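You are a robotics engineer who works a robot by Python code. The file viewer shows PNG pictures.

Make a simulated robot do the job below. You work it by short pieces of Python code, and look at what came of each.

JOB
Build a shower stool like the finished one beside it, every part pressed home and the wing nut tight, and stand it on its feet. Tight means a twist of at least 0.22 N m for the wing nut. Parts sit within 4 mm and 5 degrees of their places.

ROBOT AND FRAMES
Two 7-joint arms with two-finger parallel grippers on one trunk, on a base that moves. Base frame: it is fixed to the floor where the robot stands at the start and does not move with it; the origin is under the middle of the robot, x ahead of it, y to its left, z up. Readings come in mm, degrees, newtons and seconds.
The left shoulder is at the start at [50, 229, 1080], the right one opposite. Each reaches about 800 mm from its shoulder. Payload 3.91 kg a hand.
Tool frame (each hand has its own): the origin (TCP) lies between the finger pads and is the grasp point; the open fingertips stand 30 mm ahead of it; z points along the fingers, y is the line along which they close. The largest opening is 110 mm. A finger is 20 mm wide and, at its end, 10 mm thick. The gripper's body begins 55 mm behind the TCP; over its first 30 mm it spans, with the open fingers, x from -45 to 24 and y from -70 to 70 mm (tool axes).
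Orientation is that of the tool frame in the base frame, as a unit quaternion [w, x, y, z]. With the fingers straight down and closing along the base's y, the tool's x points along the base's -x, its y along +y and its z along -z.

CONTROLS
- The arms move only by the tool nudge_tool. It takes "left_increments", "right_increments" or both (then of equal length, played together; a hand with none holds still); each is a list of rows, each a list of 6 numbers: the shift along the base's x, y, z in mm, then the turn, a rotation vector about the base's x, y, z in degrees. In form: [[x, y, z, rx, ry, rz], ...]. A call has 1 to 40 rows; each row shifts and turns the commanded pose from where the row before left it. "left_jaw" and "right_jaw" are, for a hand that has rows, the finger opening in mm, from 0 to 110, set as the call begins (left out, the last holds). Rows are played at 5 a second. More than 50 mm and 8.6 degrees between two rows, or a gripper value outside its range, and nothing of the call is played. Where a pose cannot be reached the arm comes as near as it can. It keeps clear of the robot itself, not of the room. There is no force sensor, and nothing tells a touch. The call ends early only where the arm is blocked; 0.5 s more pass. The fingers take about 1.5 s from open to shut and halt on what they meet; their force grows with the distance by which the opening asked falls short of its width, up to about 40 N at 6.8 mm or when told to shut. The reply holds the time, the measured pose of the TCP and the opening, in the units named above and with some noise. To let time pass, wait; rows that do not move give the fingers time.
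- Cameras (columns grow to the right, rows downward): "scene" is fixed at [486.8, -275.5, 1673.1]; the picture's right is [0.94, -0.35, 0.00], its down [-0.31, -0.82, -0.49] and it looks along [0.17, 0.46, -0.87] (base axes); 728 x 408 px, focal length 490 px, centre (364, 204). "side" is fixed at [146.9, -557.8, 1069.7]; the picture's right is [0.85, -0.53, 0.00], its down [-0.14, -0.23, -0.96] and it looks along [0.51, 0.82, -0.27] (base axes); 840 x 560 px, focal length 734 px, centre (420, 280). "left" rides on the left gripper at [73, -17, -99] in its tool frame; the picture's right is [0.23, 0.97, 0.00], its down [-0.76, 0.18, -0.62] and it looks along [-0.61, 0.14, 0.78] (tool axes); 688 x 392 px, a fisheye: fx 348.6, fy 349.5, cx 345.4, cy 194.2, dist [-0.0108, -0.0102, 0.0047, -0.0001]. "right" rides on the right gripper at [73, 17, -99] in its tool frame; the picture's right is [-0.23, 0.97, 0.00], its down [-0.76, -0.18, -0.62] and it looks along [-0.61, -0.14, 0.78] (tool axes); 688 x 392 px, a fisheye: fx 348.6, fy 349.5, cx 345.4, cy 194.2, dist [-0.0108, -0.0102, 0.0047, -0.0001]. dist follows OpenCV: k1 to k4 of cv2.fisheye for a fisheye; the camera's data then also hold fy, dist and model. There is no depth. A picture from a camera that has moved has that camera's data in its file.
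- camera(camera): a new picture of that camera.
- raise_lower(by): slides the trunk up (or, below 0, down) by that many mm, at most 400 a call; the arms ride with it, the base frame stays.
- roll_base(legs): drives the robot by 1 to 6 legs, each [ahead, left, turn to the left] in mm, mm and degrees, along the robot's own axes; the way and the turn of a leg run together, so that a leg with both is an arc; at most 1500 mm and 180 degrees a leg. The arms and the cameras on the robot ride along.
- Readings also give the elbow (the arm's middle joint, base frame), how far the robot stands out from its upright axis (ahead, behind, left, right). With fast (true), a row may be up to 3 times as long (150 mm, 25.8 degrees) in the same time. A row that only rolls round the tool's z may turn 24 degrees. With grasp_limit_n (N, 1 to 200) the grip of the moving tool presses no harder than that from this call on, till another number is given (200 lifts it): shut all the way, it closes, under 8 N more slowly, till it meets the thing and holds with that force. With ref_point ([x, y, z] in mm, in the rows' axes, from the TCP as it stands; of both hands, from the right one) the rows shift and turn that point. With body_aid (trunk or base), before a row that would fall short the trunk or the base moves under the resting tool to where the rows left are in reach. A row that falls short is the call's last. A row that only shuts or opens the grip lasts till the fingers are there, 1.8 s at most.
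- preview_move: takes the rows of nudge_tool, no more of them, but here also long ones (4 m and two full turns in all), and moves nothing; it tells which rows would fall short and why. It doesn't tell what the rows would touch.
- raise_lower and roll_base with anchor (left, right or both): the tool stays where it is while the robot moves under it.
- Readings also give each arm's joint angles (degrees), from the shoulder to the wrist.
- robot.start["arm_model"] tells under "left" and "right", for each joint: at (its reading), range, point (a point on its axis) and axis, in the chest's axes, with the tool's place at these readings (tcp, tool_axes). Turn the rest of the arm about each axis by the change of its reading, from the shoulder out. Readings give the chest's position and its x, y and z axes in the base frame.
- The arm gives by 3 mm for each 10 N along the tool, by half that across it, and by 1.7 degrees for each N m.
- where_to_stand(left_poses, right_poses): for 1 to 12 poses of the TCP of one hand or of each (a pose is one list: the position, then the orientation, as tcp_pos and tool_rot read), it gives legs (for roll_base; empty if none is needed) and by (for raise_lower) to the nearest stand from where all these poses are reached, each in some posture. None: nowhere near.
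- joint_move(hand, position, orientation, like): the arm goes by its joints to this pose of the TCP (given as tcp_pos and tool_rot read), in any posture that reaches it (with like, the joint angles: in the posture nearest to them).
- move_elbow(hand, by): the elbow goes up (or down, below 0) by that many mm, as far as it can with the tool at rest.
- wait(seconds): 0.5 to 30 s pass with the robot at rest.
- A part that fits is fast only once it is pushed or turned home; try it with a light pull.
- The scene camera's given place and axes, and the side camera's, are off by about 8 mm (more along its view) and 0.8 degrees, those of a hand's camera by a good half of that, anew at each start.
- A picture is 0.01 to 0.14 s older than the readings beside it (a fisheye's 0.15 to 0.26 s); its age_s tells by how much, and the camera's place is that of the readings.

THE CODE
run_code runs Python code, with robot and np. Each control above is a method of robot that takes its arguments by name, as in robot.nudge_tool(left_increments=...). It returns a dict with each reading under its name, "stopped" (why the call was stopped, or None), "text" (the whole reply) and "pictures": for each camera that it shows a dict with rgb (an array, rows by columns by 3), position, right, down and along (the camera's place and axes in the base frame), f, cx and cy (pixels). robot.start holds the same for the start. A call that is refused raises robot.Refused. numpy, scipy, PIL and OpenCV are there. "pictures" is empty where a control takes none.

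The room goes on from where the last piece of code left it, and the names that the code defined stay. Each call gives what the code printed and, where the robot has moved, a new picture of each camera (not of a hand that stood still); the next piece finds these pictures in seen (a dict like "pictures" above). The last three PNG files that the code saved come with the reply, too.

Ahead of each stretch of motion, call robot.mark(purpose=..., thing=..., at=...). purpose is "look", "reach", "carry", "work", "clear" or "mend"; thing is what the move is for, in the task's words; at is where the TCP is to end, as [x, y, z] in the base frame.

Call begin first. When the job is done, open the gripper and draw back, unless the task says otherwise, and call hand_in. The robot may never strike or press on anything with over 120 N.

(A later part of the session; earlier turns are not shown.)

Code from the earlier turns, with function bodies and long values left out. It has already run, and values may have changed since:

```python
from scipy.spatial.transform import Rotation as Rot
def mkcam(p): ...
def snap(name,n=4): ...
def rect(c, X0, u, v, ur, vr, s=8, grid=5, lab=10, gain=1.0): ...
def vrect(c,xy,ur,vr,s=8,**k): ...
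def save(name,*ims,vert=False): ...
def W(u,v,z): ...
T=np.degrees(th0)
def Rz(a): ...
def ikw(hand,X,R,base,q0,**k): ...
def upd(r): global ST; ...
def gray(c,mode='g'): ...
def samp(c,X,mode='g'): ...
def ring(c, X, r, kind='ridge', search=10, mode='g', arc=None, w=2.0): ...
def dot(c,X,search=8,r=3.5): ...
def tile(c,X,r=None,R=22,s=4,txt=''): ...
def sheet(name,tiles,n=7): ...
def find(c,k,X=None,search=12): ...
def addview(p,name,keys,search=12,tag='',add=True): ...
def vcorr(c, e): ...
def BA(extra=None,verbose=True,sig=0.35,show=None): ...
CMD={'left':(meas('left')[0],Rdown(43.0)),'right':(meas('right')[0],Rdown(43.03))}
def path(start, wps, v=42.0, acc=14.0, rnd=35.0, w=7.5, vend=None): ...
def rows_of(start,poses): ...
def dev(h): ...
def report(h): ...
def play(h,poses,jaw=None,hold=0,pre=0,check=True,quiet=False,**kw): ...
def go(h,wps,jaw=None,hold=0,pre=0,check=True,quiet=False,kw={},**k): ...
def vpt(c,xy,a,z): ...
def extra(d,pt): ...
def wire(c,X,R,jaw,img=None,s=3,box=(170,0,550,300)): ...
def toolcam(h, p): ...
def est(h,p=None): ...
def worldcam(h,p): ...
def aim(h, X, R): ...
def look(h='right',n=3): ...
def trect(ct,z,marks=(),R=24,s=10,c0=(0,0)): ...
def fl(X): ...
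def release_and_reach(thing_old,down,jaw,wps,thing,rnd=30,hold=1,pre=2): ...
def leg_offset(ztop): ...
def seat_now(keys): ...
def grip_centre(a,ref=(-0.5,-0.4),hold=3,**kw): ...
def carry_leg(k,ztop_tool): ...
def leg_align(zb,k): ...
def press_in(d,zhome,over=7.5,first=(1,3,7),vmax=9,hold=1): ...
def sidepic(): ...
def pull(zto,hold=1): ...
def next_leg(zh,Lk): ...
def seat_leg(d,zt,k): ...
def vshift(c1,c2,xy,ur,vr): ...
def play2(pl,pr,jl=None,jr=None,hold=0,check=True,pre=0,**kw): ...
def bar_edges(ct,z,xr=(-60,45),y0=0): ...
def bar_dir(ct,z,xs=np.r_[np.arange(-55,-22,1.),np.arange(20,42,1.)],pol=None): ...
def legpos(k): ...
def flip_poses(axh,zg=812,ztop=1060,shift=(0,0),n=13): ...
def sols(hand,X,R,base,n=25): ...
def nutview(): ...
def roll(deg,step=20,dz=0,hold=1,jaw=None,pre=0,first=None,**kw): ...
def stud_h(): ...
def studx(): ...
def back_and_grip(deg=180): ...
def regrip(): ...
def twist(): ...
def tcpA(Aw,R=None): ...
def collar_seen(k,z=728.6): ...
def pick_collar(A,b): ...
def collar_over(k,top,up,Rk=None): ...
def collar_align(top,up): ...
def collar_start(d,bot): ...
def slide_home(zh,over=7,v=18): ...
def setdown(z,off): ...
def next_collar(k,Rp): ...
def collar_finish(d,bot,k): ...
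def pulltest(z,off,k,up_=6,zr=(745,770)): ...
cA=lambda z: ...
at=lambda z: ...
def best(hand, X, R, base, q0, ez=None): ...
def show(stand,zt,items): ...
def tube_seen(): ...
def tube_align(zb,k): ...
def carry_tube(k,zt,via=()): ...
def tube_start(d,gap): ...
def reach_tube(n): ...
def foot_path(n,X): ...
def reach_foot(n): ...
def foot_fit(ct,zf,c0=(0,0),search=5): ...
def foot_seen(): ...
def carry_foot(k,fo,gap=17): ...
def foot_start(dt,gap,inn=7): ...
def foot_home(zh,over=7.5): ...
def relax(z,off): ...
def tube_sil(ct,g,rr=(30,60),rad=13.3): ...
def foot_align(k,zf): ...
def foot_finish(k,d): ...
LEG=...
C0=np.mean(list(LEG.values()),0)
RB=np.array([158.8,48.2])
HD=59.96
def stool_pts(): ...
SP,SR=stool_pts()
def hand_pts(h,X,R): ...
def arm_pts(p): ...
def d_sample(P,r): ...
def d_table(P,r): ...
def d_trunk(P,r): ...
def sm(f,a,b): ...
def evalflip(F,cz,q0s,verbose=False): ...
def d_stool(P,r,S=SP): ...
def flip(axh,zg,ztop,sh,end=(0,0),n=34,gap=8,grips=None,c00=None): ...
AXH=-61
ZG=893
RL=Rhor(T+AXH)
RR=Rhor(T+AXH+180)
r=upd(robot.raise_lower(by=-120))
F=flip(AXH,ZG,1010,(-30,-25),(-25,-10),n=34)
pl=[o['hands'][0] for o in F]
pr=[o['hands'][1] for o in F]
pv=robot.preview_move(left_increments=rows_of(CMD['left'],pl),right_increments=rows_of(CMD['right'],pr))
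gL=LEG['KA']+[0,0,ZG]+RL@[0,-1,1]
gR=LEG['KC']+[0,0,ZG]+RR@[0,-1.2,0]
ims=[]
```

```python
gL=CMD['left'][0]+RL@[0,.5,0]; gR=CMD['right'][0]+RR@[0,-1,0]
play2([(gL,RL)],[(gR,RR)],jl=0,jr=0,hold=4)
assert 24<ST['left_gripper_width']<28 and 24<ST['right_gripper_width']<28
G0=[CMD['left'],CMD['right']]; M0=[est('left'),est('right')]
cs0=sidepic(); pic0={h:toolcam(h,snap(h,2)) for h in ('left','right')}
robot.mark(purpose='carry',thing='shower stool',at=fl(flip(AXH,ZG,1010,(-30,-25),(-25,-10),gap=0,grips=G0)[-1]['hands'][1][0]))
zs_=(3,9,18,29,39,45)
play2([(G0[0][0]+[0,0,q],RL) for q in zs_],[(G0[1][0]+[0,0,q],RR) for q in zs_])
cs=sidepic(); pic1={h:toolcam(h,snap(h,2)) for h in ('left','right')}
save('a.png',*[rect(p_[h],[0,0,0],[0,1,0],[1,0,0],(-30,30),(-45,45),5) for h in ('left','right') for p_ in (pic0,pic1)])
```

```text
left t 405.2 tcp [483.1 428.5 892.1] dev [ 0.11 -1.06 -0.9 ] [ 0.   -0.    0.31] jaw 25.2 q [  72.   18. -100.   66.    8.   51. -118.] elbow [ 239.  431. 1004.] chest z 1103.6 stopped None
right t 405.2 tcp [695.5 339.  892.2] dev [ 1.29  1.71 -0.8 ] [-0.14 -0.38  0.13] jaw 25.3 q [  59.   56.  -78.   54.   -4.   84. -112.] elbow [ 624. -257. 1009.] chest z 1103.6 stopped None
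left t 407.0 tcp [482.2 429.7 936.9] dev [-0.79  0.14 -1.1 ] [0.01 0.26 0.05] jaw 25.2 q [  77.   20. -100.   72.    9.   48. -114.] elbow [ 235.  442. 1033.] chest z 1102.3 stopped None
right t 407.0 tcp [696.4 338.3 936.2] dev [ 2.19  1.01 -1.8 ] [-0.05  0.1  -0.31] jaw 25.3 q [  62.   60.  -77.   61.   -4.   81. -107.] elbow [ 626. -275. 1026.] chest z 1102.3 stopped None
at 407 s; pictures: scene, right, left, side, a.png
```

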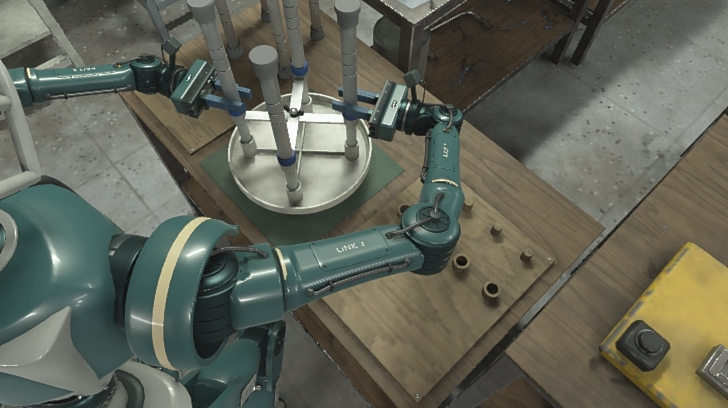

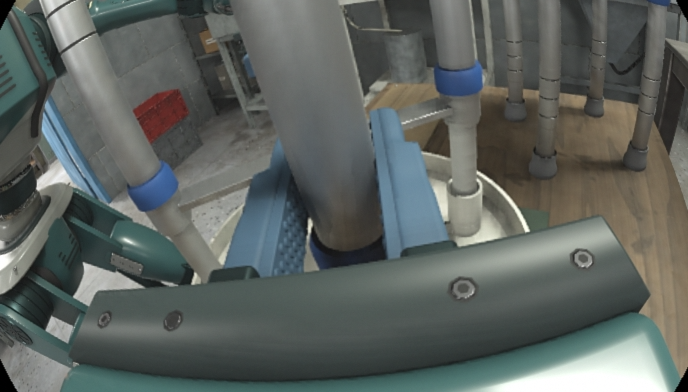

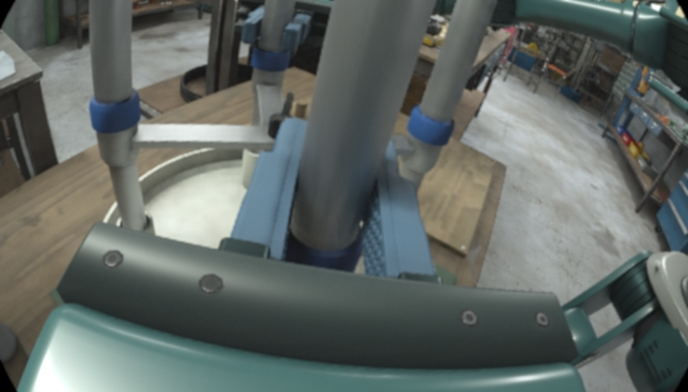

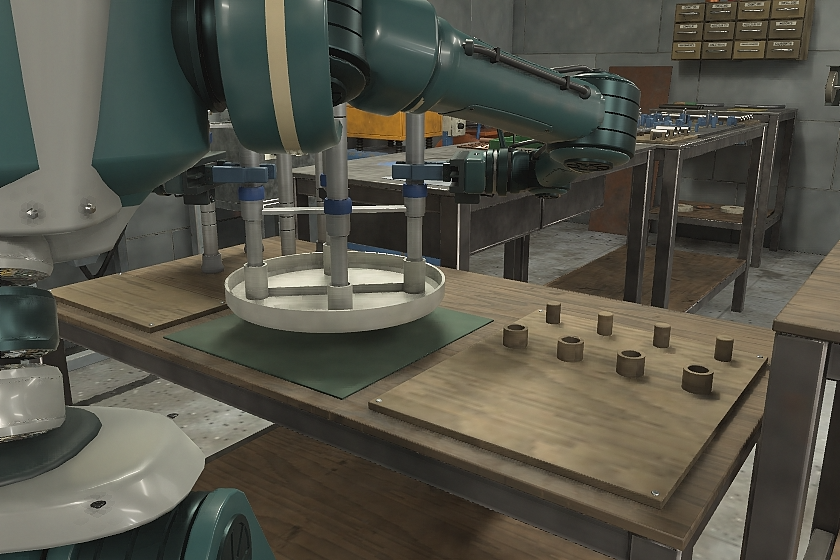

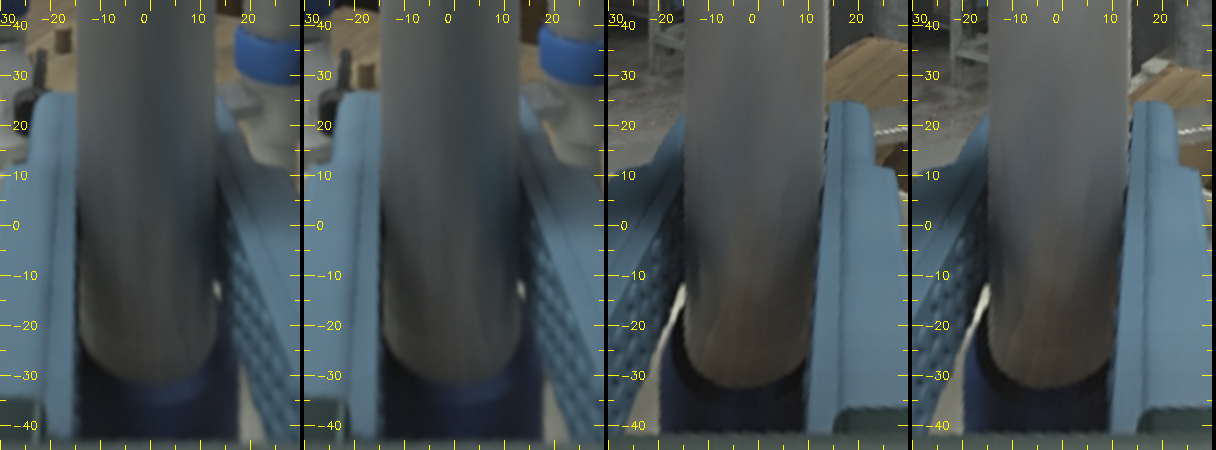

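```python
def ramp(f,a,b,e=.25):
    t=np.clip((f-a)/(b-a),0,1); v=1/(1-e)
    return v*t*t/(2*e) if t<e else (1-v*(1-t)**2/(2*e) if t>1-e else v*(t-e/2))
def flip2(n=36,z0=ZG+45,ztop=1012,sh=(-30,-25),end=(-18,-8),gap=16):
    ax=Rz(T+AXH+180)@[1,0,0]; c0=C0+[0,0,ZG]; zend=703+1118.3-ZG+gap; out=[]
    for f in np.linspace(0,1,n+1)[1:]:
        th=np.pi*ramp(f,0,.96); Rr=Rot.from_rotvec(ax*th).as_matrix()
        z_=z0+(ztop-z0)*sm(f,-.01,.3)+(zend-ztop)*sm(f,.76,1)
        s=np.array(sh)*sm(f,.02,.42)+(np.array(end)-np.array(sh))*sm(f,.6,.95)
        c=C0+W(s[0],s[1],z_)
        out.append(dict(f=f,c=c,Rr=Rr,th=np.degrees(th),S=c+(SP-c0)@Rr.T,hands=[(c+Rr@(X-c0),Rr@R) for X,R in G0]))
    return out
F=flip2()
print([(round(o['th']),round(d_table(o['S'],SR)),round(d_sample(o['S'],SR)),round(d_trunk(o['S'],SR))) for o in F])
pl=[o['hands'][0] for o in F]; pr=[o['hands'][1] for o in F]
# the arms against the stool
for j,h in enumerate(('left','right')):
    q=np.array(ST[h+'_joint angles']); D=[]
    for o in F[::3]:
        q,e,er,p=ikw(h,*o['hands'][j],[RB[0],RB[1],1102,HD],q,it=20); P2,r2=arm_pts(p); D.append(round(d_stool(P2,r2,o['S'])))
    print(h,D,q.round())
print(robot.preview_move(left_increments=rows_of(CMD['left'],pl),right_increments=rows_of(CMD['right'],pr))['text'])
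```

```text
[(0, 47, 141, 392), (2, 50, 138, 387), (4, 52, 135, 380), (6, 55, 131, 369), (10, 57, 125, 357), (14, 59, 118, 342), (20, 61, 110, 327), (26, 62, 102, 312), (32, 64, 95, 298), (39, 67, 91, 286), (46, 70, 89, 278), (53, 76, 94, 274), (60, 85, 98, 273), (67, 97, 86, 276), (74, 112, 76, 282), (81, 130, 68, 291), (88, 150, 68, 301), (95, 159, 76, 297), (102, 138, 81, 287), (109, 118, 84, 278), (116, 102, 89, 273), (123, 87, 96, 270), (130, 76, 106, 271), (137, 68, 117, 275), (144, 63, 130, 282), (151, 62, 145, 293), (157, 63, 161, 306), (163, 66, 175, 319), (168, 65, 188, 333), (172, 62, 171, 346), (175, 56, 156, 356), (177, 48, 145, 365), (179, 40, 138, 370), (180, 32, 136, 373), (180, 26, 135, 374), (180, 23, 135, 374)]
left [117, 117, 117, 117, 117, 117, 117, 117, 117, 117, 117, 117] [  93.    7. -132.   58.   47.   63.   53.]
right [118, 118, 118, 118, 115, 112, 118, 118, 118, 118, 118, 118] [ 75.  77. -99.  87.   6.  71.  65.]
every row is in reach
at 407 s; pictures: scene, side
```

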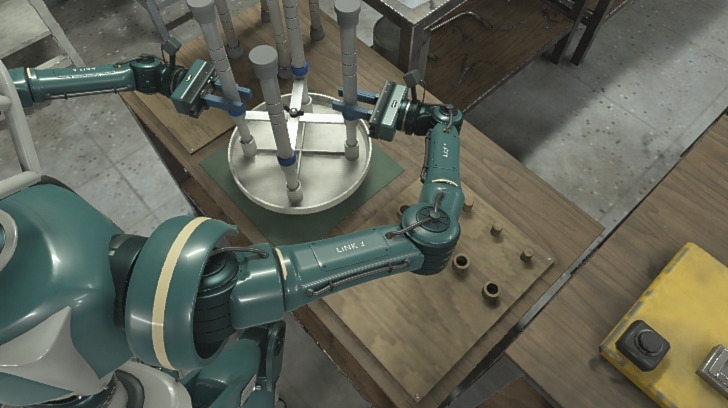

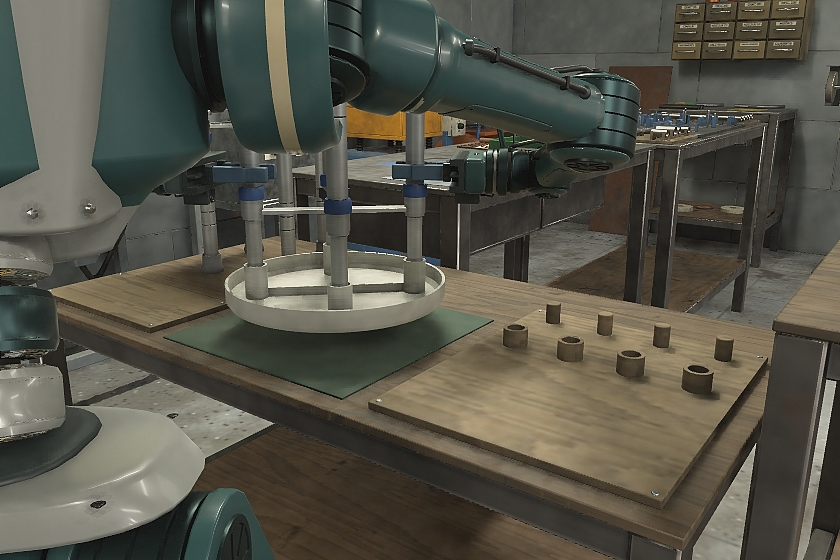

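```python
play2(pl,pr,hold=1)
pic2={h:toolcam(h,snap(h,2)) for h in ('left','right')}
save('a.png',*[rect(p_[h],[0,0,0],[0,1,0],[1,0,0],(-30,30),(-45,45),5) for h in ('left','right') for p_ in (pic1,pic2)])
```

```text
left t 414.7 tcp [509.  465.4 942.4] dev [-0.23  0.85 -1.9 ] [0.03 0.08 0.13] jaw 25.2 q [  89.    9. -125.   56.   38.   61.   56.] elbow [ 286.  410. 1087.] chest z 1102.0 stopped None
right t 414.7 tcp [644.1 277.2 942.3] dev [ 1.55  0.67 -2.  ] [0.03 0.33 0.39] jaw 25.3 q [ 73.  75. -99.  85.   6.  73.  64.] elbow [ 601. -339. 1070.] chest z 1102.0 stopped None
Traceback (most recent call last):
  File "code138", line 2, in <module>
    pic2={h:toolcam(h,snap(h,2)) for h in ('left','right')}
            ~~~~~~~^^^^^^^^^^^^^
  File "code18", line 10, in toolcam
    c=mkcam(p); c['R']=Rn[h]; c['t']=OFF[h].copy(); return corr(c,D[h])
                                                                  ~^^^
TypeError: list indices must be integers or slices, not str
at 415 s; pictures: scene, right, left, side
```

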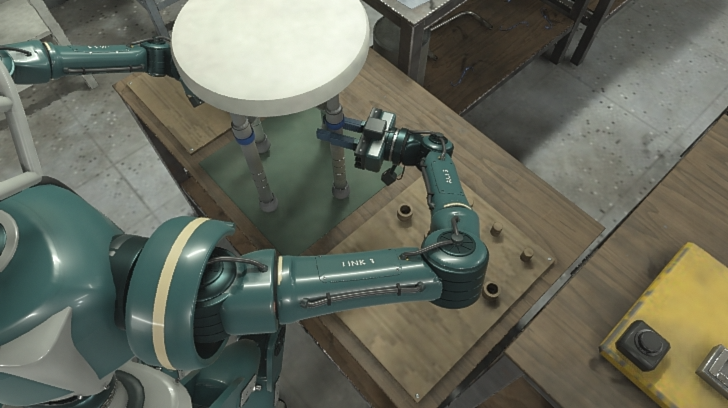

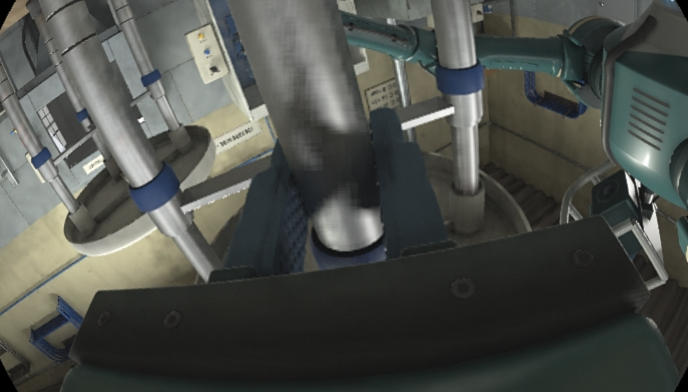

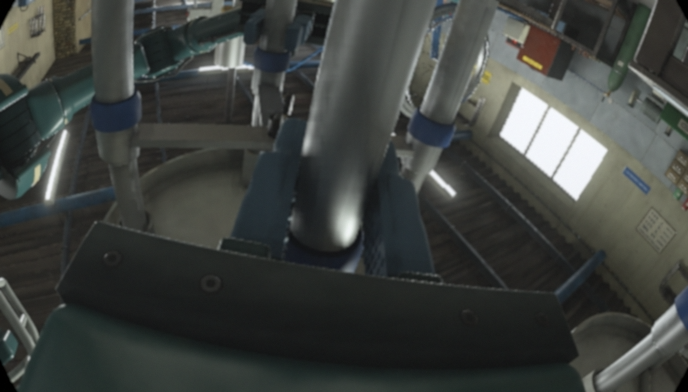

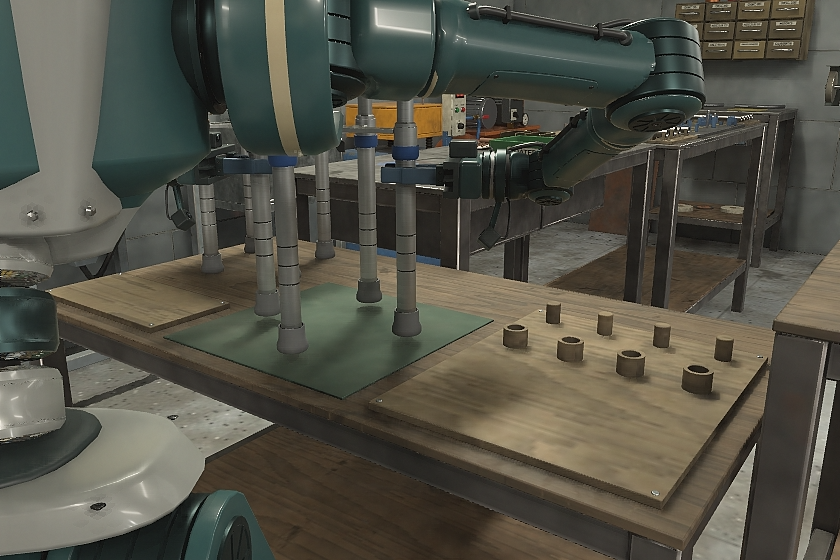

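```python
def toolcam(h,p):
    c=mkcam(p); c['R']=pic0[h]['R'].copy(); c['t']=pic0[h]['t'].copy(); return c
XL,RLe=CMD['left']; XR,RRe=CMD['right']
zs_=(3,7,10.5,13,15,16)
play2([(XL-[0,0,q],RLe) for q in zs_],[(XR-[0,0,q],RRe) for q in zs_],hold=1)
cs=sidepic(); o=F[-1]
NL={k:(o['c']+o['Rr']@(LEG[k]-C0))*[1,1,0] for k in LEG}; print(NL)
save('a.png',*[vrect(cs,NL[k],(-30,30),(685,810),5) for k in LEG])
```

```text
left t 416.2 tcp [510.  465.5 929.9] dev [0.77 0.95 1.6 ] [-0.   0.   0.1] jaw 25.2 q [  87.    8. -124.   54.   37.   62.   56.] elbow [ 290.  405. 1074.] chest z 1102.2 stopped None
right t 416.2 tcp [644.8 276.7 929.8] dev [2.25 0.17 1.5 ] [-0.04  0.36  0.31] jaw 25.3 q [ 72.  74. -99.  84.   7.  73.  62.] elbow [ 601. -337. 1066.] chest z 1102.2 stopped None
Traceback (most recent call last):
  File "code139", line 6, in <module>
    cs=sidepic(); o=F[-1]
  File "code28", line 7, in sidepic
    def sidepic(): return cam(snap('side',3),'side')
                          ~~~^^^^^^^^^^^^^^^^^^^^^^^
  File "code5", line 6, in cam
    def cam(p,name): return corr(mkcam(p),D[name])
                                          ~^^^^^^
TypeError: list indices must be integers or slices, not str
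at 416 s; pictures: scene, right, left, side
```

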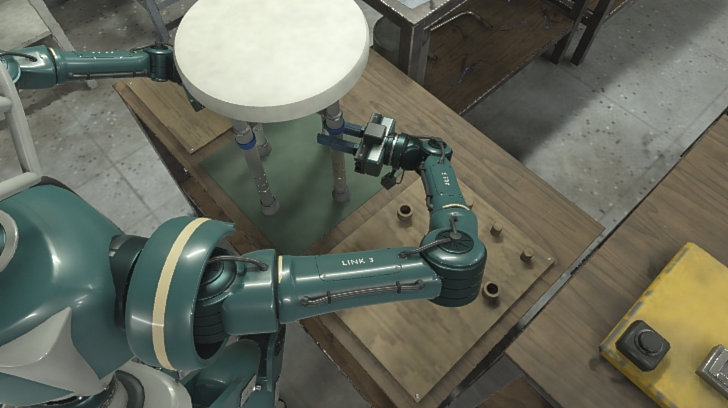

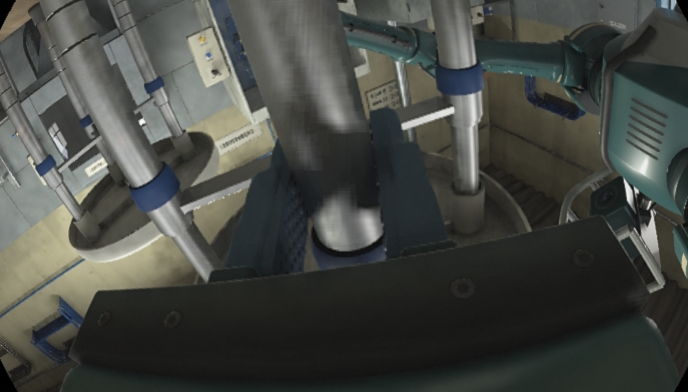

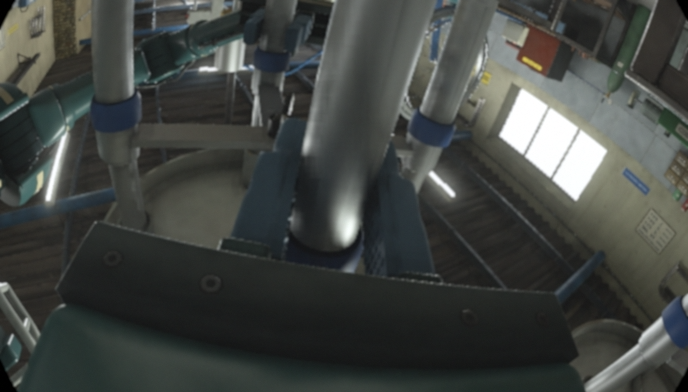

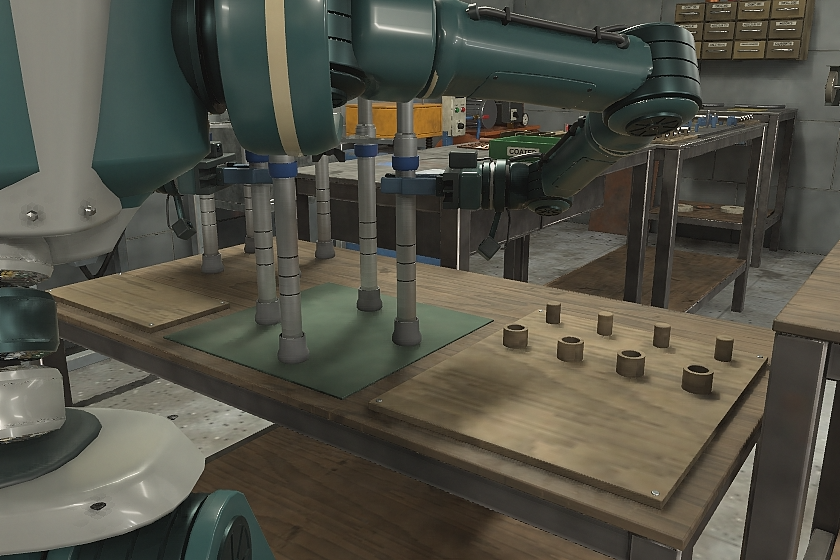

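```python
def sidepic():
    c=dict(cs0); c['rgb']=snap('side',3)['rgb']
    for k in [k for k in c if k.startswith('_')]: c.pop(k)
    return c
XL,RLe=CMD['left']; XR,RRe=CMD['right']
eL=XL-RLe[:,2]*105+W(-15,0,3); eR=XR-RRe[:,2]*115+W(-15,0,3)
robot.mark(purpose='clear',thing='shower stool',at=fl(eR))
pl=path(CMD['left'],[(XL-RLe[:,2]*55+[0,0,2],RLe),(eL,RLe)],v=26,acc=9,rnd=20); pr=path(CMD['right'],[(XR-RRe[:,2]*55+[0,0,2],RRe),(eR,RRe)],v=26,acc=9,rnd=20)
play2(pl,pr,jl=66,jr=66,pre=3,hold=1)
cs=sidepic(); o=F[-1]
NL={k:(o['c']+o['Rr']@(LEG[k]-C0))*[1,1,0] for k in LEG}
save('a.png',*[vrect(cs,NL[k],(-32,32),(685,1030),3) for k in LEG],vrect(cs,W(847,402,0),(-32,32),(685,1030),3))
```

```text
left t 419.2 tcp [413.4 526.  931.2] dev [-0.45  0.78 -0.1 ] [0.1  0.05 0.05] jaw 65.3 q [  88.   22. -124.   60.   30.   69.   57.] elbow [ 229.  458. 1078.] chest z 1101.1 stopped None
right t 419.2 tcp [719.3 198.8 930.8] dev [ 1.46  0.43 -0.5 ] [ 0.25 -0.26  0.31] jaw 65.4 q [  72.   78. -102.   69.    7.   92.   61.] elbow [ 591. -352. 1071.] chest z 1101.1 stopped None
at 419 s; pictures: scene, right, left, side, a.png
```

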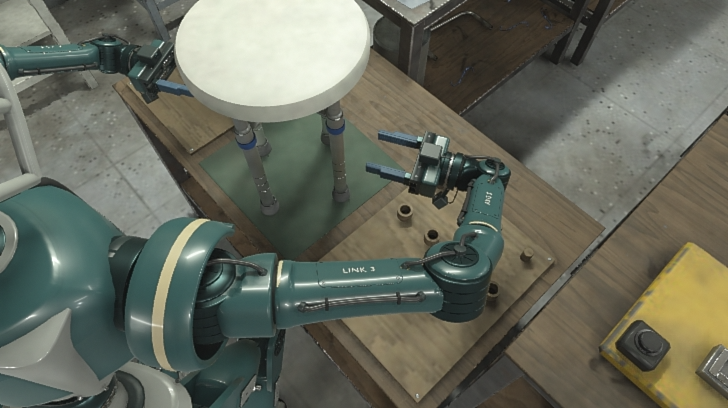

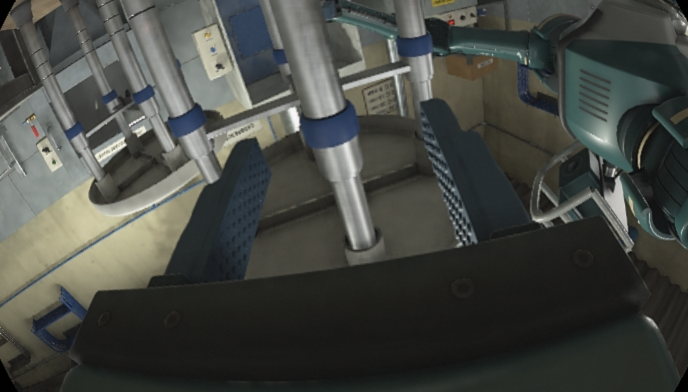

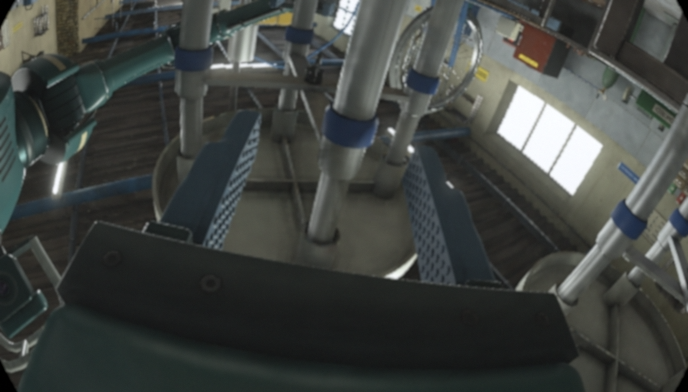

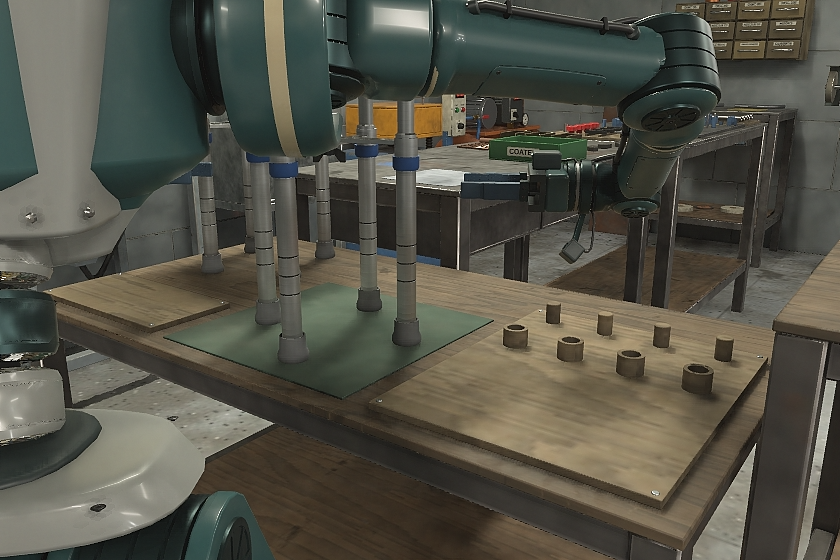

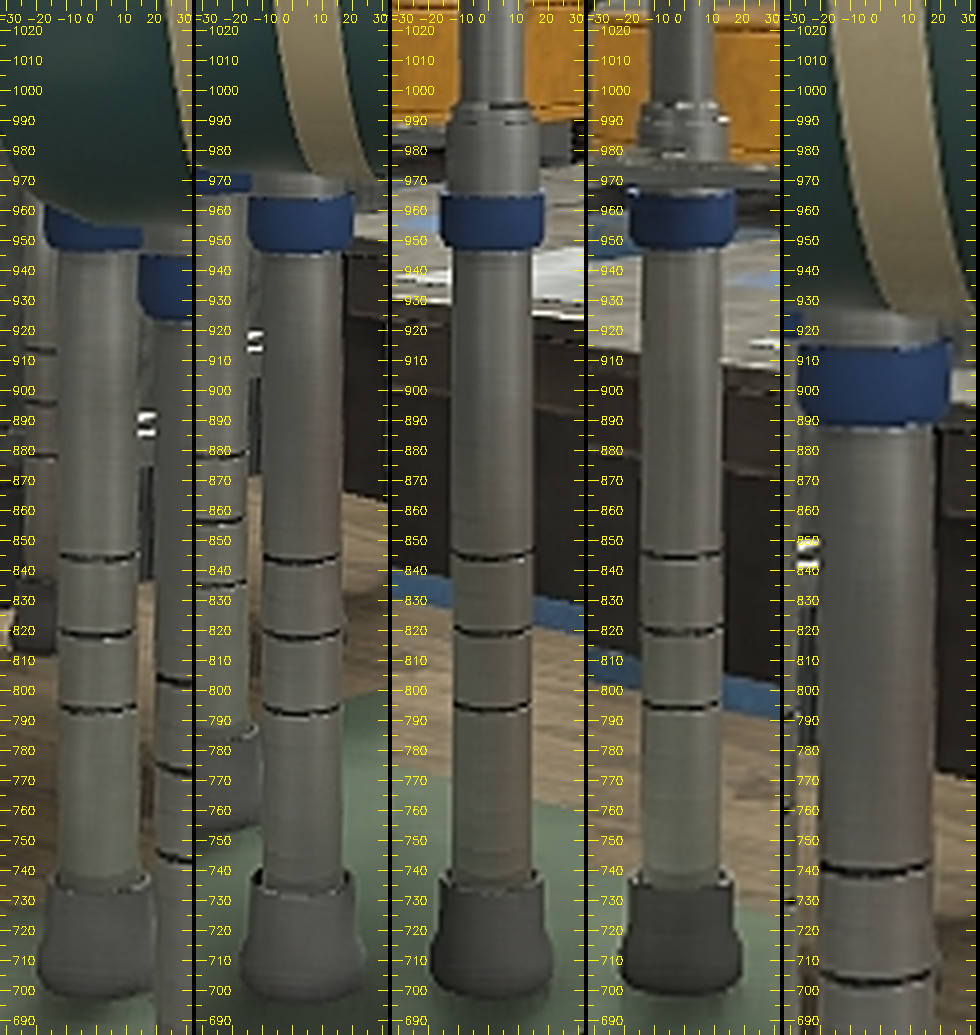

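```python
import cv2
pl_=snap('left',6)['rgb']; pr_=snap('right',6)['rgb']; ps_=snap('side',4)['rgb']
def zz(im,x0,x1,y0,y1,s,g=.7,rot=False):
    a=np.clip((np.asarray(im,float)[y0:y1,x0:x1]/255)**g*255,0,255).astype(np.uint8); a=cv2.resize(a,None,fx=s,fy=s,interpolation=cv2.INTER_CUBIC)
    return a[::-1,::-1].copy() if rot else a
save('a.png',zz(pl_,150,470,0,270,3,rot=True))
save('b.png',zz(pr_,60,470,0,270,2.5,rot=True))
save('c.png',zz(ps_,290,440,90,190,6))
```

```text
at 419 s; pictures: a.png, b.png, c.png
```

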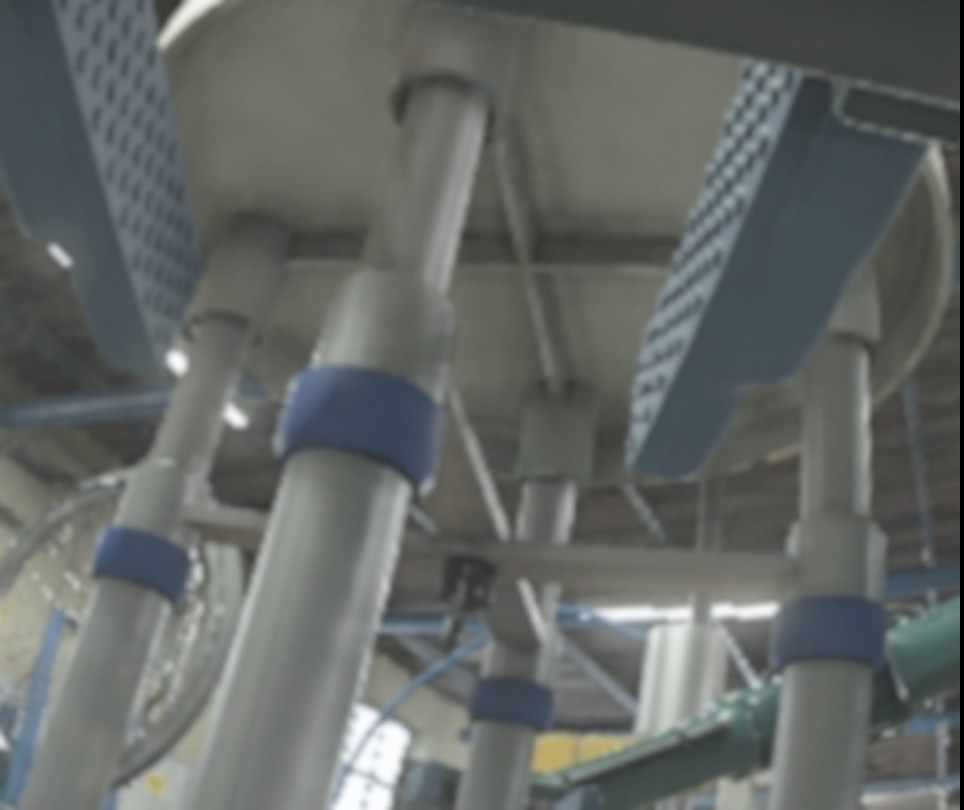

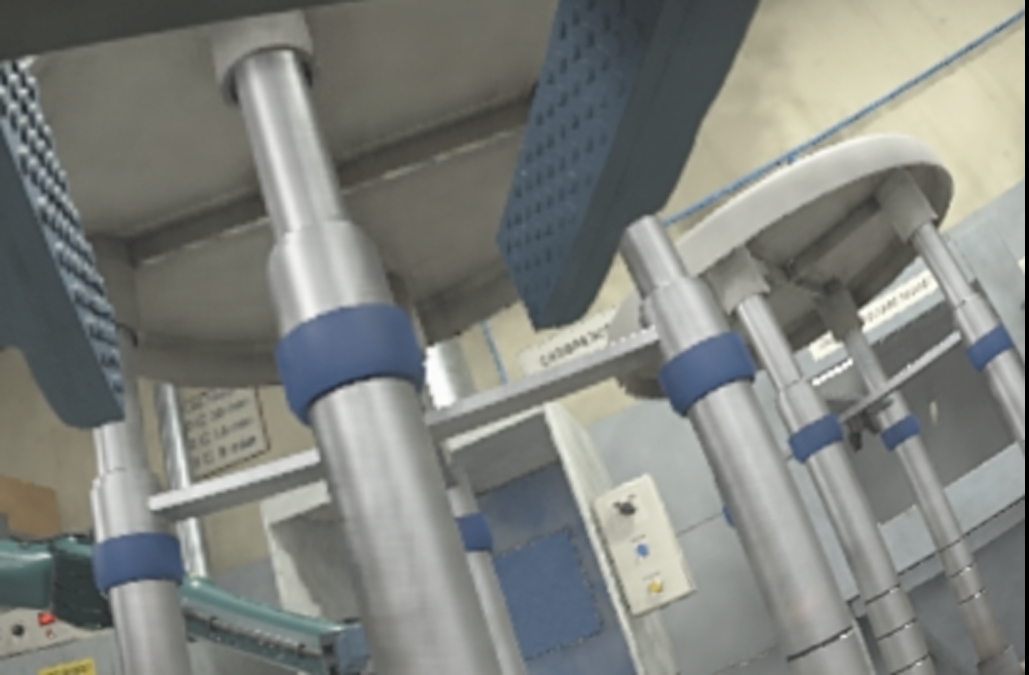

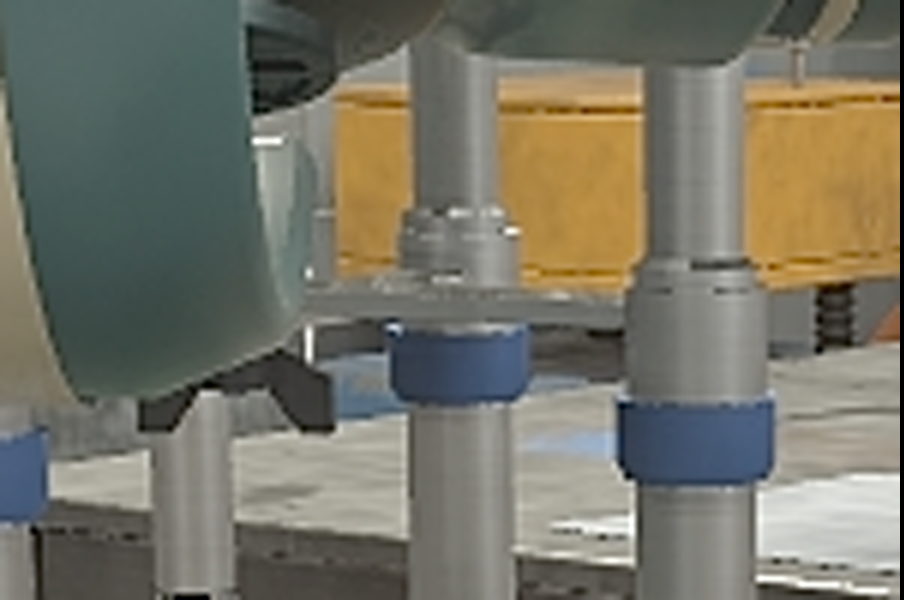

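Request:
hand_in()

```text
Handed in.
```

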